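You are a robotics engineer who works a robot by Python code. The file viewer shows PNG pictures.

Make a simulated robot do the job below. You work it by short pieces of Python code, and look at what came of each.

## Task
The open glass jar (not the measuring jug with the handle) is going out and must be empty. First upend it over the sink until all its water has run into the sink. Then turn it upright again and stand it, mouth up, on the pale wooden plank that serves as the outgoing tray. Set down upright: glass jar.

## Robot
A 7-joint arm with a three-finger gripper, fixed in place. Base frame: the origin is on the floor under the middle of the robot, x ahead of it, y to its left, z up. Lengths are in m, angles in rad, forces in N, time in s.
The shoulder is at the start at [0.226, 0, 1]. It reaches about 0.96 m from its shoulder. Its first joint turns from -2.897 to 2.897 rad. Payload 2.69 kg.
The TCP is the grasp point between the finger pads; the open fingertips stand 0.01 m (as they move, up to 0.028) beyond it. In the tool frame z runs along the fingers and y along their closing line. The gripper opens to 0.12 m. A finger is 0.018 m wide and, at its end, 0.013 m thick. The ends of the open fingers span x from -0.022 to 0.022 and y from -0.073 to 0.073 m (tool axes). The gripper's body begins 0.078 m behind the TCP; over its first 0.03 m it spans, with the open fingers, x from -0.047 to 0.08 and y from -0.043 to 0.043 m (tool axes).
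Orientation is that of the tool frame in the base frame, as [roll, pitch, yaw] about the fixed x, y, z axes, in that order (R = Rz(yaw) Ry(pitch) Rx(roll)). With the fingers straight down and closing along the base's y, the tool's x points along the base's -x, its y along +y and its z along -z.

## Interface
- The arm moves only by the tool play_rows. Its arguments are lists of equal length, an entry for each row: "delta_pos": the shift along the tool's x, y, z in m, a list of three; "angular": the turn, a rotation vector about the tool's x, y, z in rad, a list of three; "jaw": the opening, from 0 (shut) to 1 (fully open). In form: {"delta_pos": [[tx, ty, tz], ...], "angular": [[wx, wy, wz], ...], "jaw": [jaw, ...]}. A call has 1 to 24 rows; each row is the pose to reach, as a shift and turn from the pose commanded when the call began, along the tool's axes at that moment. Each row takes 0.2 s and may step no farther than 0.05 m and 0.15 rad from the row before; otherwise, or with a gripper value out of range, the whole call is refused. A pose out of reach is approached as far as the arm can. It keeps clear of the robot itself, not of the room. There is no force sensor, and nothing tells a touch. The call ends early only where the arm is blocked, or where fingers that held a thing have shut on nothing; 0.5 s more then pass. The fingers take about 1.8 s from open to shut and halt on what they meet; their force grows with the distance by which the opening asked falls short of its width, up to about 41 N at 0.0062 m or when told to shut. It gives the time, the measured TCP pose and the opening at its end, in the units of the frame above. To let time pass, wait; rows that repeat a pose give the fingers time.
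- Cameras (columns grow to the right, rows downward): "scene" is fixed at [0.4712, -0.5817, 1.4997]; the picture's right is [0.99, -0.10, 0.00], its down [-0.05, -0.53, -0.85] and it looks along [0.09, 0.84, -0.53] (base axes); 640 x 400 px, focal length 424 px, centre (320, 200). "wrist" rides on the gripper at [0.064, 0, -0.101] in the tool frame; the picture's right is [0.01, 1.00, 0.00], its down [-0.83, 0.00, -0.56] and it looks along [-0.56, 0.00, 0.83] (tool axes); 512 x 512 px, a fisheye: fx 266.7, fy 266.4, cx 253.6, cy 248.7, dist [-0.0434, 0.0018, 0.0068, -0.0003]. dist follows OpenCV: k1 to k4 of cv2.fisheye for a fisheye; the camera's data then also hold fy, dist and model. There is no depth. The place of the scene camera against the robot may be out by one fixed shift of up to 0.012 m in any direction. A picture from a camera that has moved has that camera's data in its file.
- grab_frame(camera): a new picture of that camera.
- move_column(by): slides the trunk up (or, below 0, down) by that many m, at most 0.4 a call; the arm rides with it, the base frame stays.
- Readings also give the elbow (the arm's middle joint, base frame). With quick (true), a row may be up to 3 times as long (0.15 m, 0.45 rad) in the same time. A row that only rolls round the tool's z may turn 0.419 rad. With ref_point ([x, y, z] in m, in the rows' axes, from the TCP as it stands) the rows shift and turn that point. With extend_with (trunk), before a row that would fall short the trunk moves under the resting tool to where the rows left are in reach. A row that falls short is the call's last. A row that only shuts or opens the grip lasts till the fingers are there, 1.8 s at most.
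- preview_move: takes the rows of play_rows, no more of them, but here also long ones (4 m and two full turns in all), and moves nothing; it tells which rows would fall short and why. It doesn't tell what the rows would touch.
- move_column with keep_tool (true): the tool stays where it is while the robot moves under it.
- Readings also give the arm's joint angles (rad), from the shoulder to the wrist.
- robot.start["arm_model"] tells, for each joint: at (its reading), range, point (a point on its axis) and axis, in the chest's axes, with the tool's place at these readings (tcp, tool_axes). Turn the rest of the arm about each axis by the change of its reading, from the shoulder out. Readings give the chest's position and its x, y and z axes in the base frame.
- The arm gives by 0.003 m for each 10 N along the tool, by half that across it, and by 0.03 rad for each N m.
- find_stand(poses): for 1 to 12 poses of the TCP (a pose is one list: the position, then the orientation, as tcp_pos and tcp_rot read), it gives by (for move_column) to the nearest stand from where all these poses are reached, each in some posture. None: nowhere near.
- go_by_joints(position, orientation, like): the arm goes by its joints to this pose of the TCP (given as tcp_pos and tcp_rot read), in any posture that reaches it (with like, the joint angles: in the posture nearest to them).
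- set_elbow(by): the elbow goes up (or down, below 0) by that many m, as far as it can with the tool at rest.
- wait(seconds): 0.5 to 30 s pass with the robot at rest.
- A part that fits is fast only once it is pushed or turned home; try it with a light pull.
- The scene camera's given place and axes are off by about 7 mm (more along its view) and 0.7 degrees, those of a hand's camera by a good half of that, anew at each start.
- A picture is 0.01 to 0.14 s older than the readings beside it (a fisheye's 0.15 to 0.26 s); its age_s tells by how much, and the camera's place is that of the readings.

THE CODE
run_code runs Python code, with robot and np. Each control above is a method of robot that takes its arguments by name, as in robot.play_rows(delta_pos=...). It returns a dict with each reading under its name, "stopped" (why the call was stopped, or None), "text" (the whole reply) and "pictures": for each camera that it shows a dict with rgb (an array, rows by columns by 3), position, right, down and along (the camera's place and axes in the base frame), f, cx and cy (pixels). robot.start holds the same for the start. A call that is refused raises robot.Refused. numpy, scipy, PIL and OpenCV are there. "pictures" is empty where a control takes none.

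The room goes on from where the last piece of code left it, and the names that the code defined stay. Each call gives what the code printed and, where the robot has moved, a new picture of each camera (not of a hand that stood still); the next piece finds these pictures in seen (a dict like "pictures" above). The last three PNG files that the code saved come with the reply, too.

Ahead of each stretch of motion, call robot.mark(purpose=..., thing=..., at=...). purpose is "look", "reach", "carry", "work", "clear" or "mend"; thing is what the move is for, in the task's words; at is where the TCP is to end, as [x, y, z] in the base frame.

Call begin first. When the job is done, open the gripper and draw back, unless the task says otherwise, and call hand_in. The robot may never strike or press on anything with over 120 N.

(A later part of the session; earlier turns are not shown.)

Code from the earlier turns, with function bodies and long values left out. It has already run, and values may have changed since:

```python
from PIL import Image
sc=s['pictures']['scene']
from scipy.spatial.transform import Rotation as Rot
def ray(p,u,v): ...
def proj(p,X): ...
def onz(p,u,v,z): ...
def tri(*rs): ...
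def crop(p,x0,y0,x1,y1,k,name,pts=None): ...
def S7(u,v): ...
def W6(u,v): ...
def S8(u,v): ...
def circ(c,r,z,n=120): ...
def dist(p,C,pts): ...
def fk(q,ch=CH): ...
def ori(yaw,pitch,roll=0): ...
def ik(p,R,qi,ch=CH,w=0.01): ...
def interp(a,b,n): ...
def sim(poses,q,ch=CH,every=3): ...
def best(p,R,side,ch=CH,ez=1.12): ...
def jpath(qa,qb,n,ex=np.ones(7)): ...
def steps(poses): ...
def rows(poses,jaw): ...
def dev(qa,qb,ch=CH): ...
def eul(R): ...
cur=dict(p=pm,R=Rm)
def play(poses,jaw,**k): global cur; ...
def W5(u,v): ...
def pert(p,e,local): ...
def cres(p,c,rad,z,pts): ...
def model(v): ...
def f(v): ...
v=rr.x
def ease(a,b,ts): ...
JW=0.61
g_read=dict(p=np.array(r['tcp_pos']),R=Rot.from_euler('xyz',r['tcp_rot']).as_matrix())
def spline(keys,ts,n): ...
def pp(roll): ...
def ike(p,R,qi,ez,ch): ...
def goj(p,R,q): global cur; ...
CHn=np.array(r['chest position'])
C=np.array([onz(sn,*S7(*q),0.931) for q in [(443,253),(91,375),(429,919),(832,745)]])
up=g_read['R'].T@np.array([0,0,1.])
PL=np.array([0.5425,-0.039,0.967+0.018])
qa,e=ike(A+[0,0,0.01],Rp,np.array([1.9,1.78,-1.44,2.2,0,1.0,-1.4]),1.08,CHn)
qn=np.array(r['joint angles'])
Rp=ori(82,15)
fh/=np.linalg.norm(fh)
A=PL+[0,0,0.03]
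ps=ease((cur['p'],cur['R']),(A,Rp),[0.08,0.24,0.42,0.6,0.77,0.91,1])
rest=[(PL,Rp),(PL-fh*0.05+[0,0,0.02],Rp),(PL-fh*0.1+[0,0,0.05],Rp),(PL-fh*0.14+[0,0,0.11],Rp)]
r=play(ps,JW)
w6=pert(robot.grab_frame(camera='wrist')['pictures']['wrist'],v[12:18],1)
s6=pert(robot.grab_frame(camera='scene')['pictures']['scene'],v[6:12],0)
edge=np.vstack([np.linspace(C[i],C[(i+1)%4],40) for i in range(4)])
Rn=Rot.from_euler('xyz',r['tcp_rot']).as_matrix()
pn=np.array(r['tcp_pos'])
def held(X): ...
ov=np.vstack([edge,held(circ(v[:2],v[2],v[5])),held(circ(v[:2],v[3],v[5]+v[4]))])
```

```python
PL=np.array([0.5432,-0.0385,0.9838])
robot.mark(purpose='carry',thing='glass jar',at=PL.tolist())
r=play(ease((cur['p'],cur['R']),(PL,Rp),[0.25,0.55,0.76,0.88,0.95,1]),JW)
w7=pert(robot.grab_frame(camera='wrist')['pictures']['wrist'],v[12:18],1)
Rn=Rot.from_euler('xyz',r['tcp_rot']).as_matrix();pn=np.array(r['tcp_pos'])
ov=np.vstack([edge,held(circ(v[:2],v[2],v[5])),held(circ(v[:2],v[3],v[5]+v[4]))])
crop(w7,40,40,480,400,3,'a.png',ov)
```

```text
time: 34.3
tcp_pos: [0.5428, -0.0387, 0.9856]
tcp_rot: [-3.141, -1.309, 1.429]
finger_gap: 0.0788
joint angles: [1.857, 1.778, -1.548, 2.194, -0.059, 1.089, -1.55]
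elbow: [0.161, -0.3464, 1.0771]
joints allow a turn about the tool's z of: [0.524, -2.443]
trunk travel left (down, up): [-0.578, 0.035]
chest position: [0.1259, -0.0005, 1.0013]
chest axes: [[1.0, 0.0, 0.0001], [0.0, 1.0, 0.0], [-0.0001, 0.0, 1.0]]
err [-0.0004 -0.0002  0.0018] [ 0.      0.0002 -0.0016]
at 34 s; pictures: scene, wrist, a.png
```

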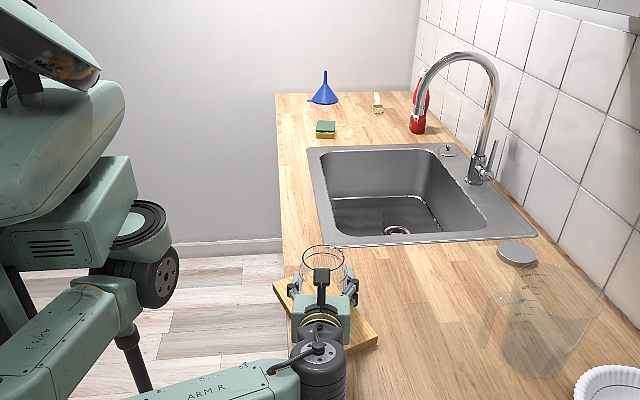

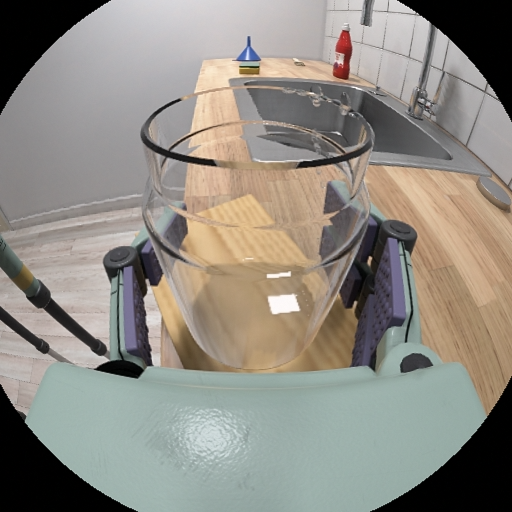

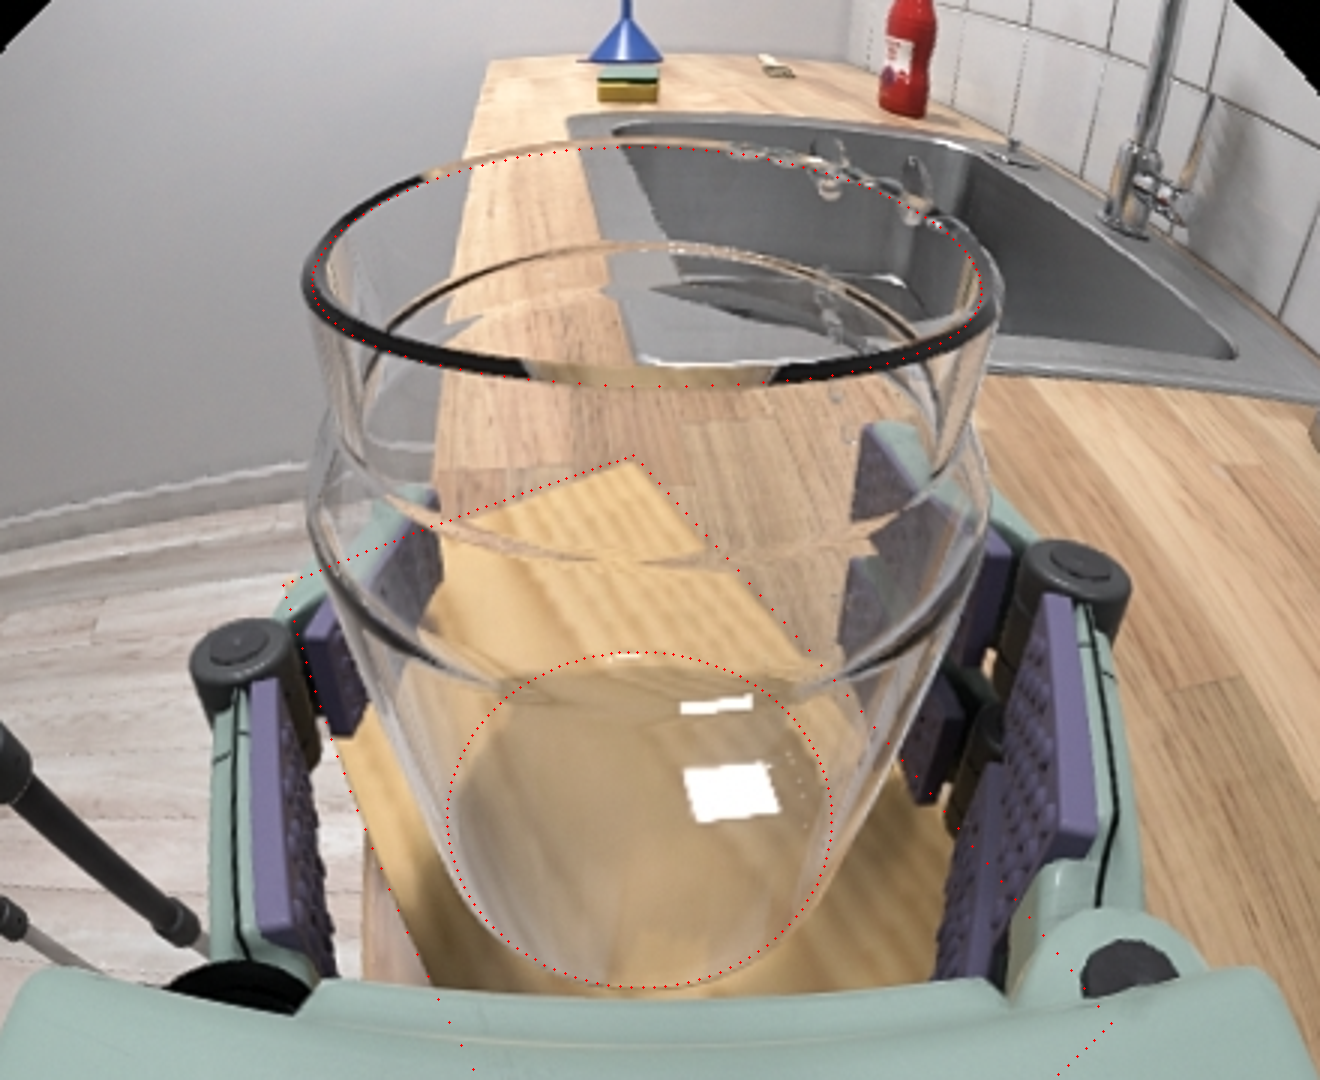

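```python
E=PL-fh*0.11+[0,0,0.09]
robot.mark(purpose='clear',thing='glass jar',at=E.tolist())
ps=[(PL,Rp)]+[(PL-fh*a_+[0,0,b_],Rp) for a_,b_ in [(0.012,0.005),(0.035,0.018),(0.062,0.038),(0.087,0.062),(0.104,0.082),(0.11,0.09)]]
r=play(ps,1)
w8=pert(robot.grab_frame(camera='wrist')['pictures']['wrist'],v[12:18],1)
s8=pert(robot.grab_frame(camera='scene')['pictures']['scene'],v[6:12],0)
crop(w8,120,130,400,390,4,'a.png',ov);crop(s8,240,200,420,390,6,'b.png',ov)
Image.fromarray(np.clip(np.abs(s8['rgb'].astype(int)-sc['rgb'])*3,0,255).astype('uint8')).resize((1280,800)).save('c.png')
```

```text
time: 36.8
tcp_pos: [0.5273, -0.1457, 1.0732]
tcp_rot: [-3.141, -1.309, 1.429]
finger_gap: 0.1192
joint angles: [1.932, 1.848, -1.417, 1.894, 0.042, 1.457, -1.485]
elbow: [0.1365, -0.3355, 1.1053]
joints allow a turn about the tool's z of: [0.175, -2.618]
trunk travel left (down, up): [-0.578, 0.035]
chest position: [0.1263, 0.0002, 1.0005]
chest axes: [[1.0, 0.0, 0.0], [0.0, 1.0, 0.0], [0.0, 0.0, 1.0]]
err [-0.0006  0.0017 -0.0006] [ 0.      0.0002 -0.0016]
at 37 s; pictures: scene, wrist, a.png, b.png, c.png
```

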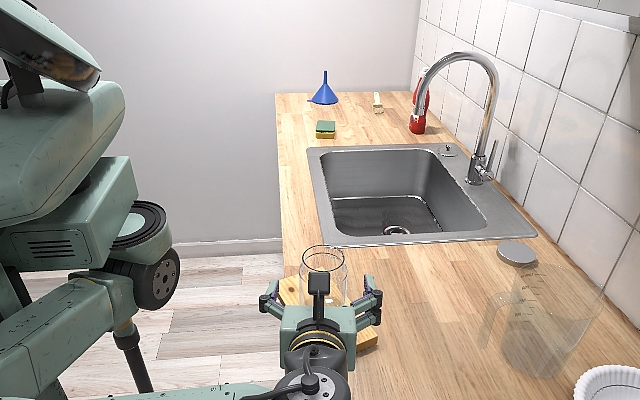

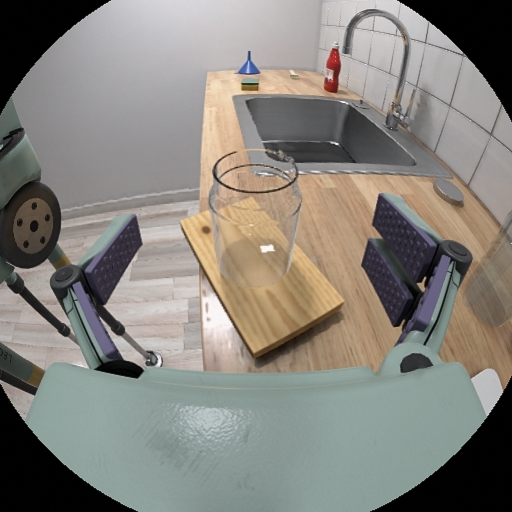

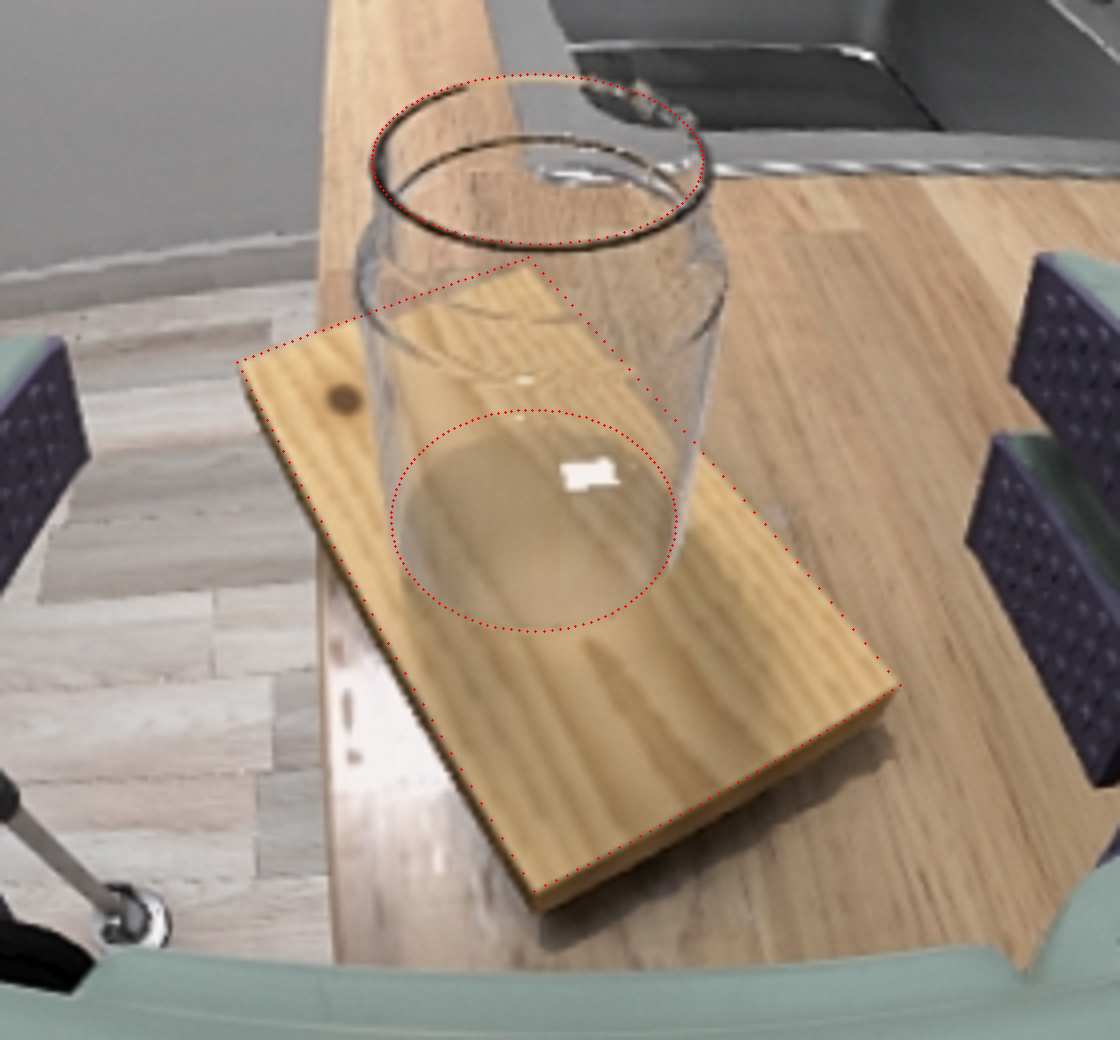

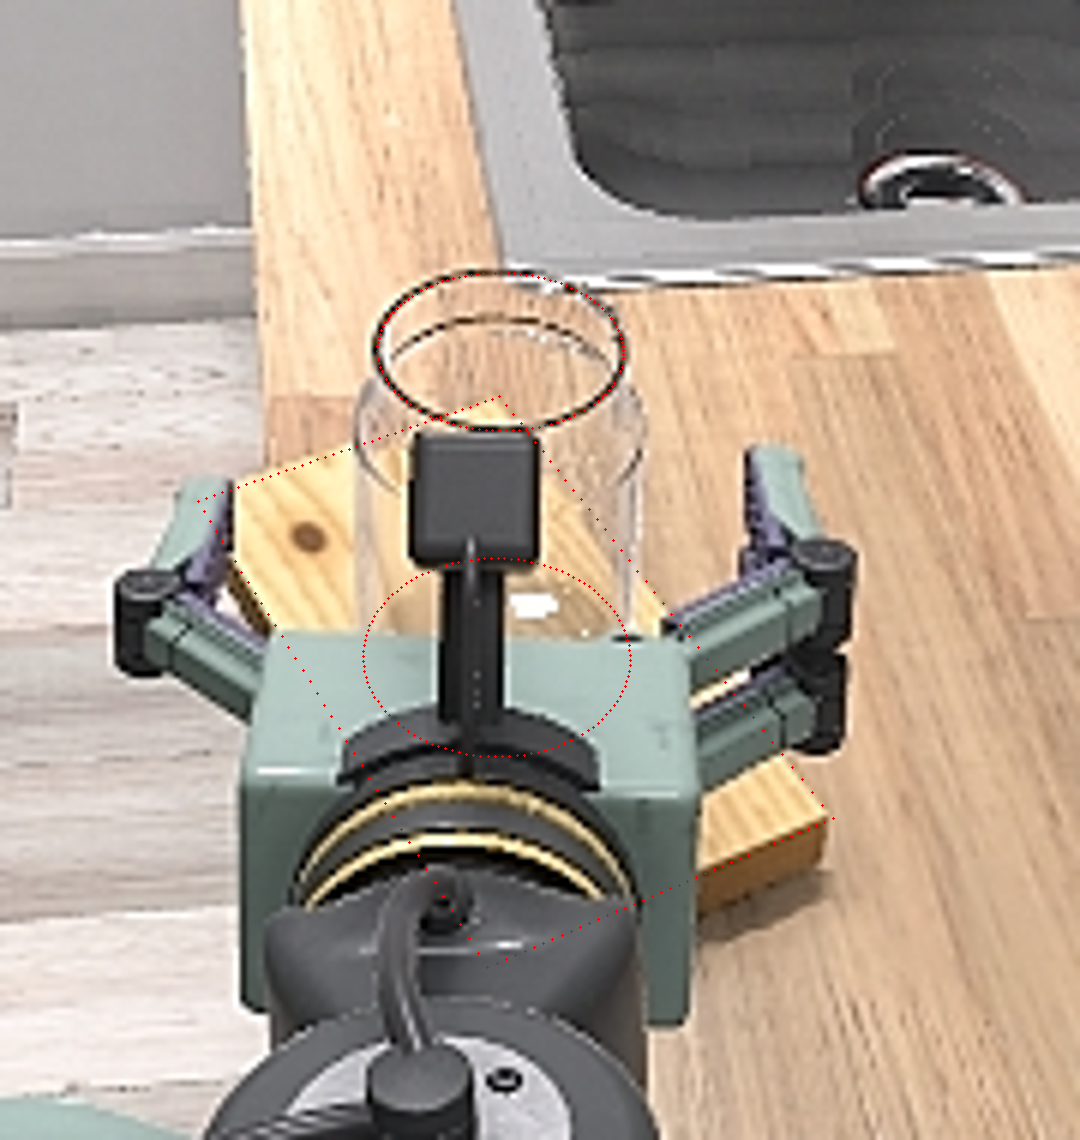

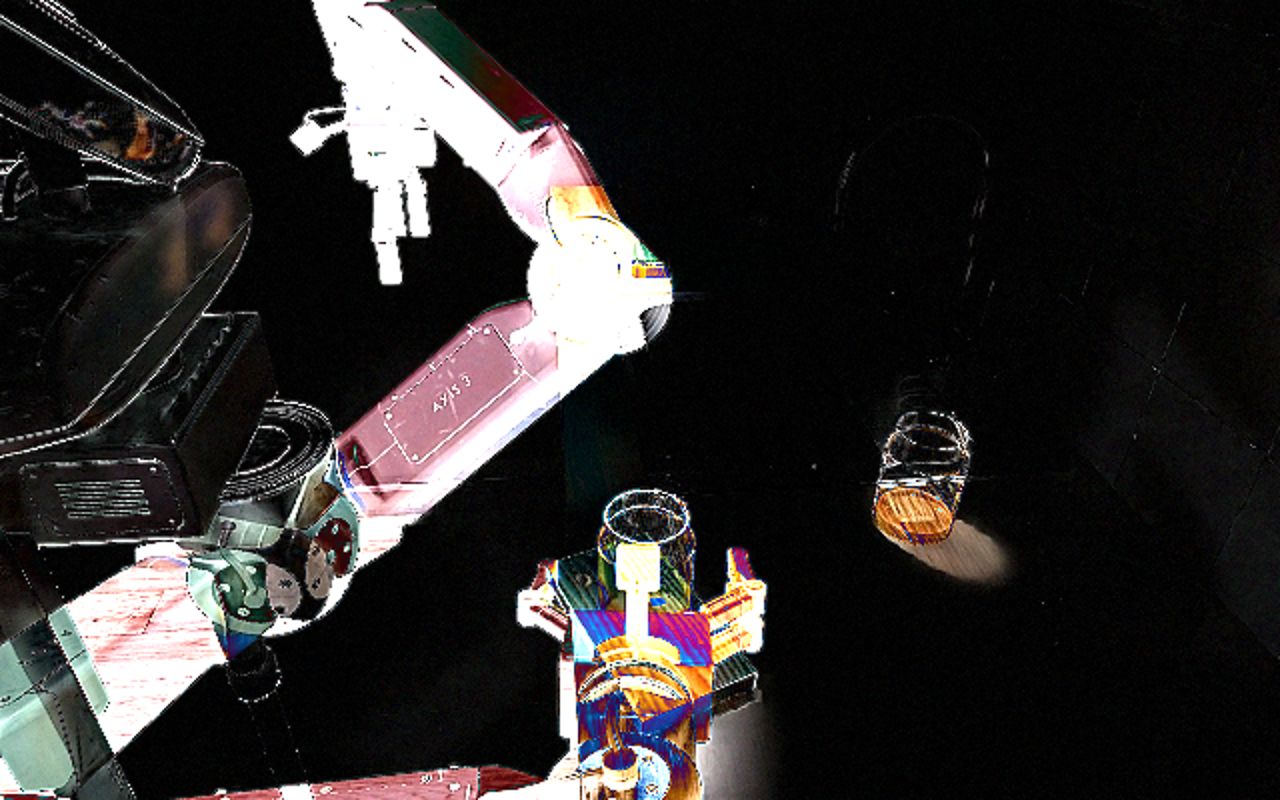

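Request:
hand_in()

```text
Handed in.
```

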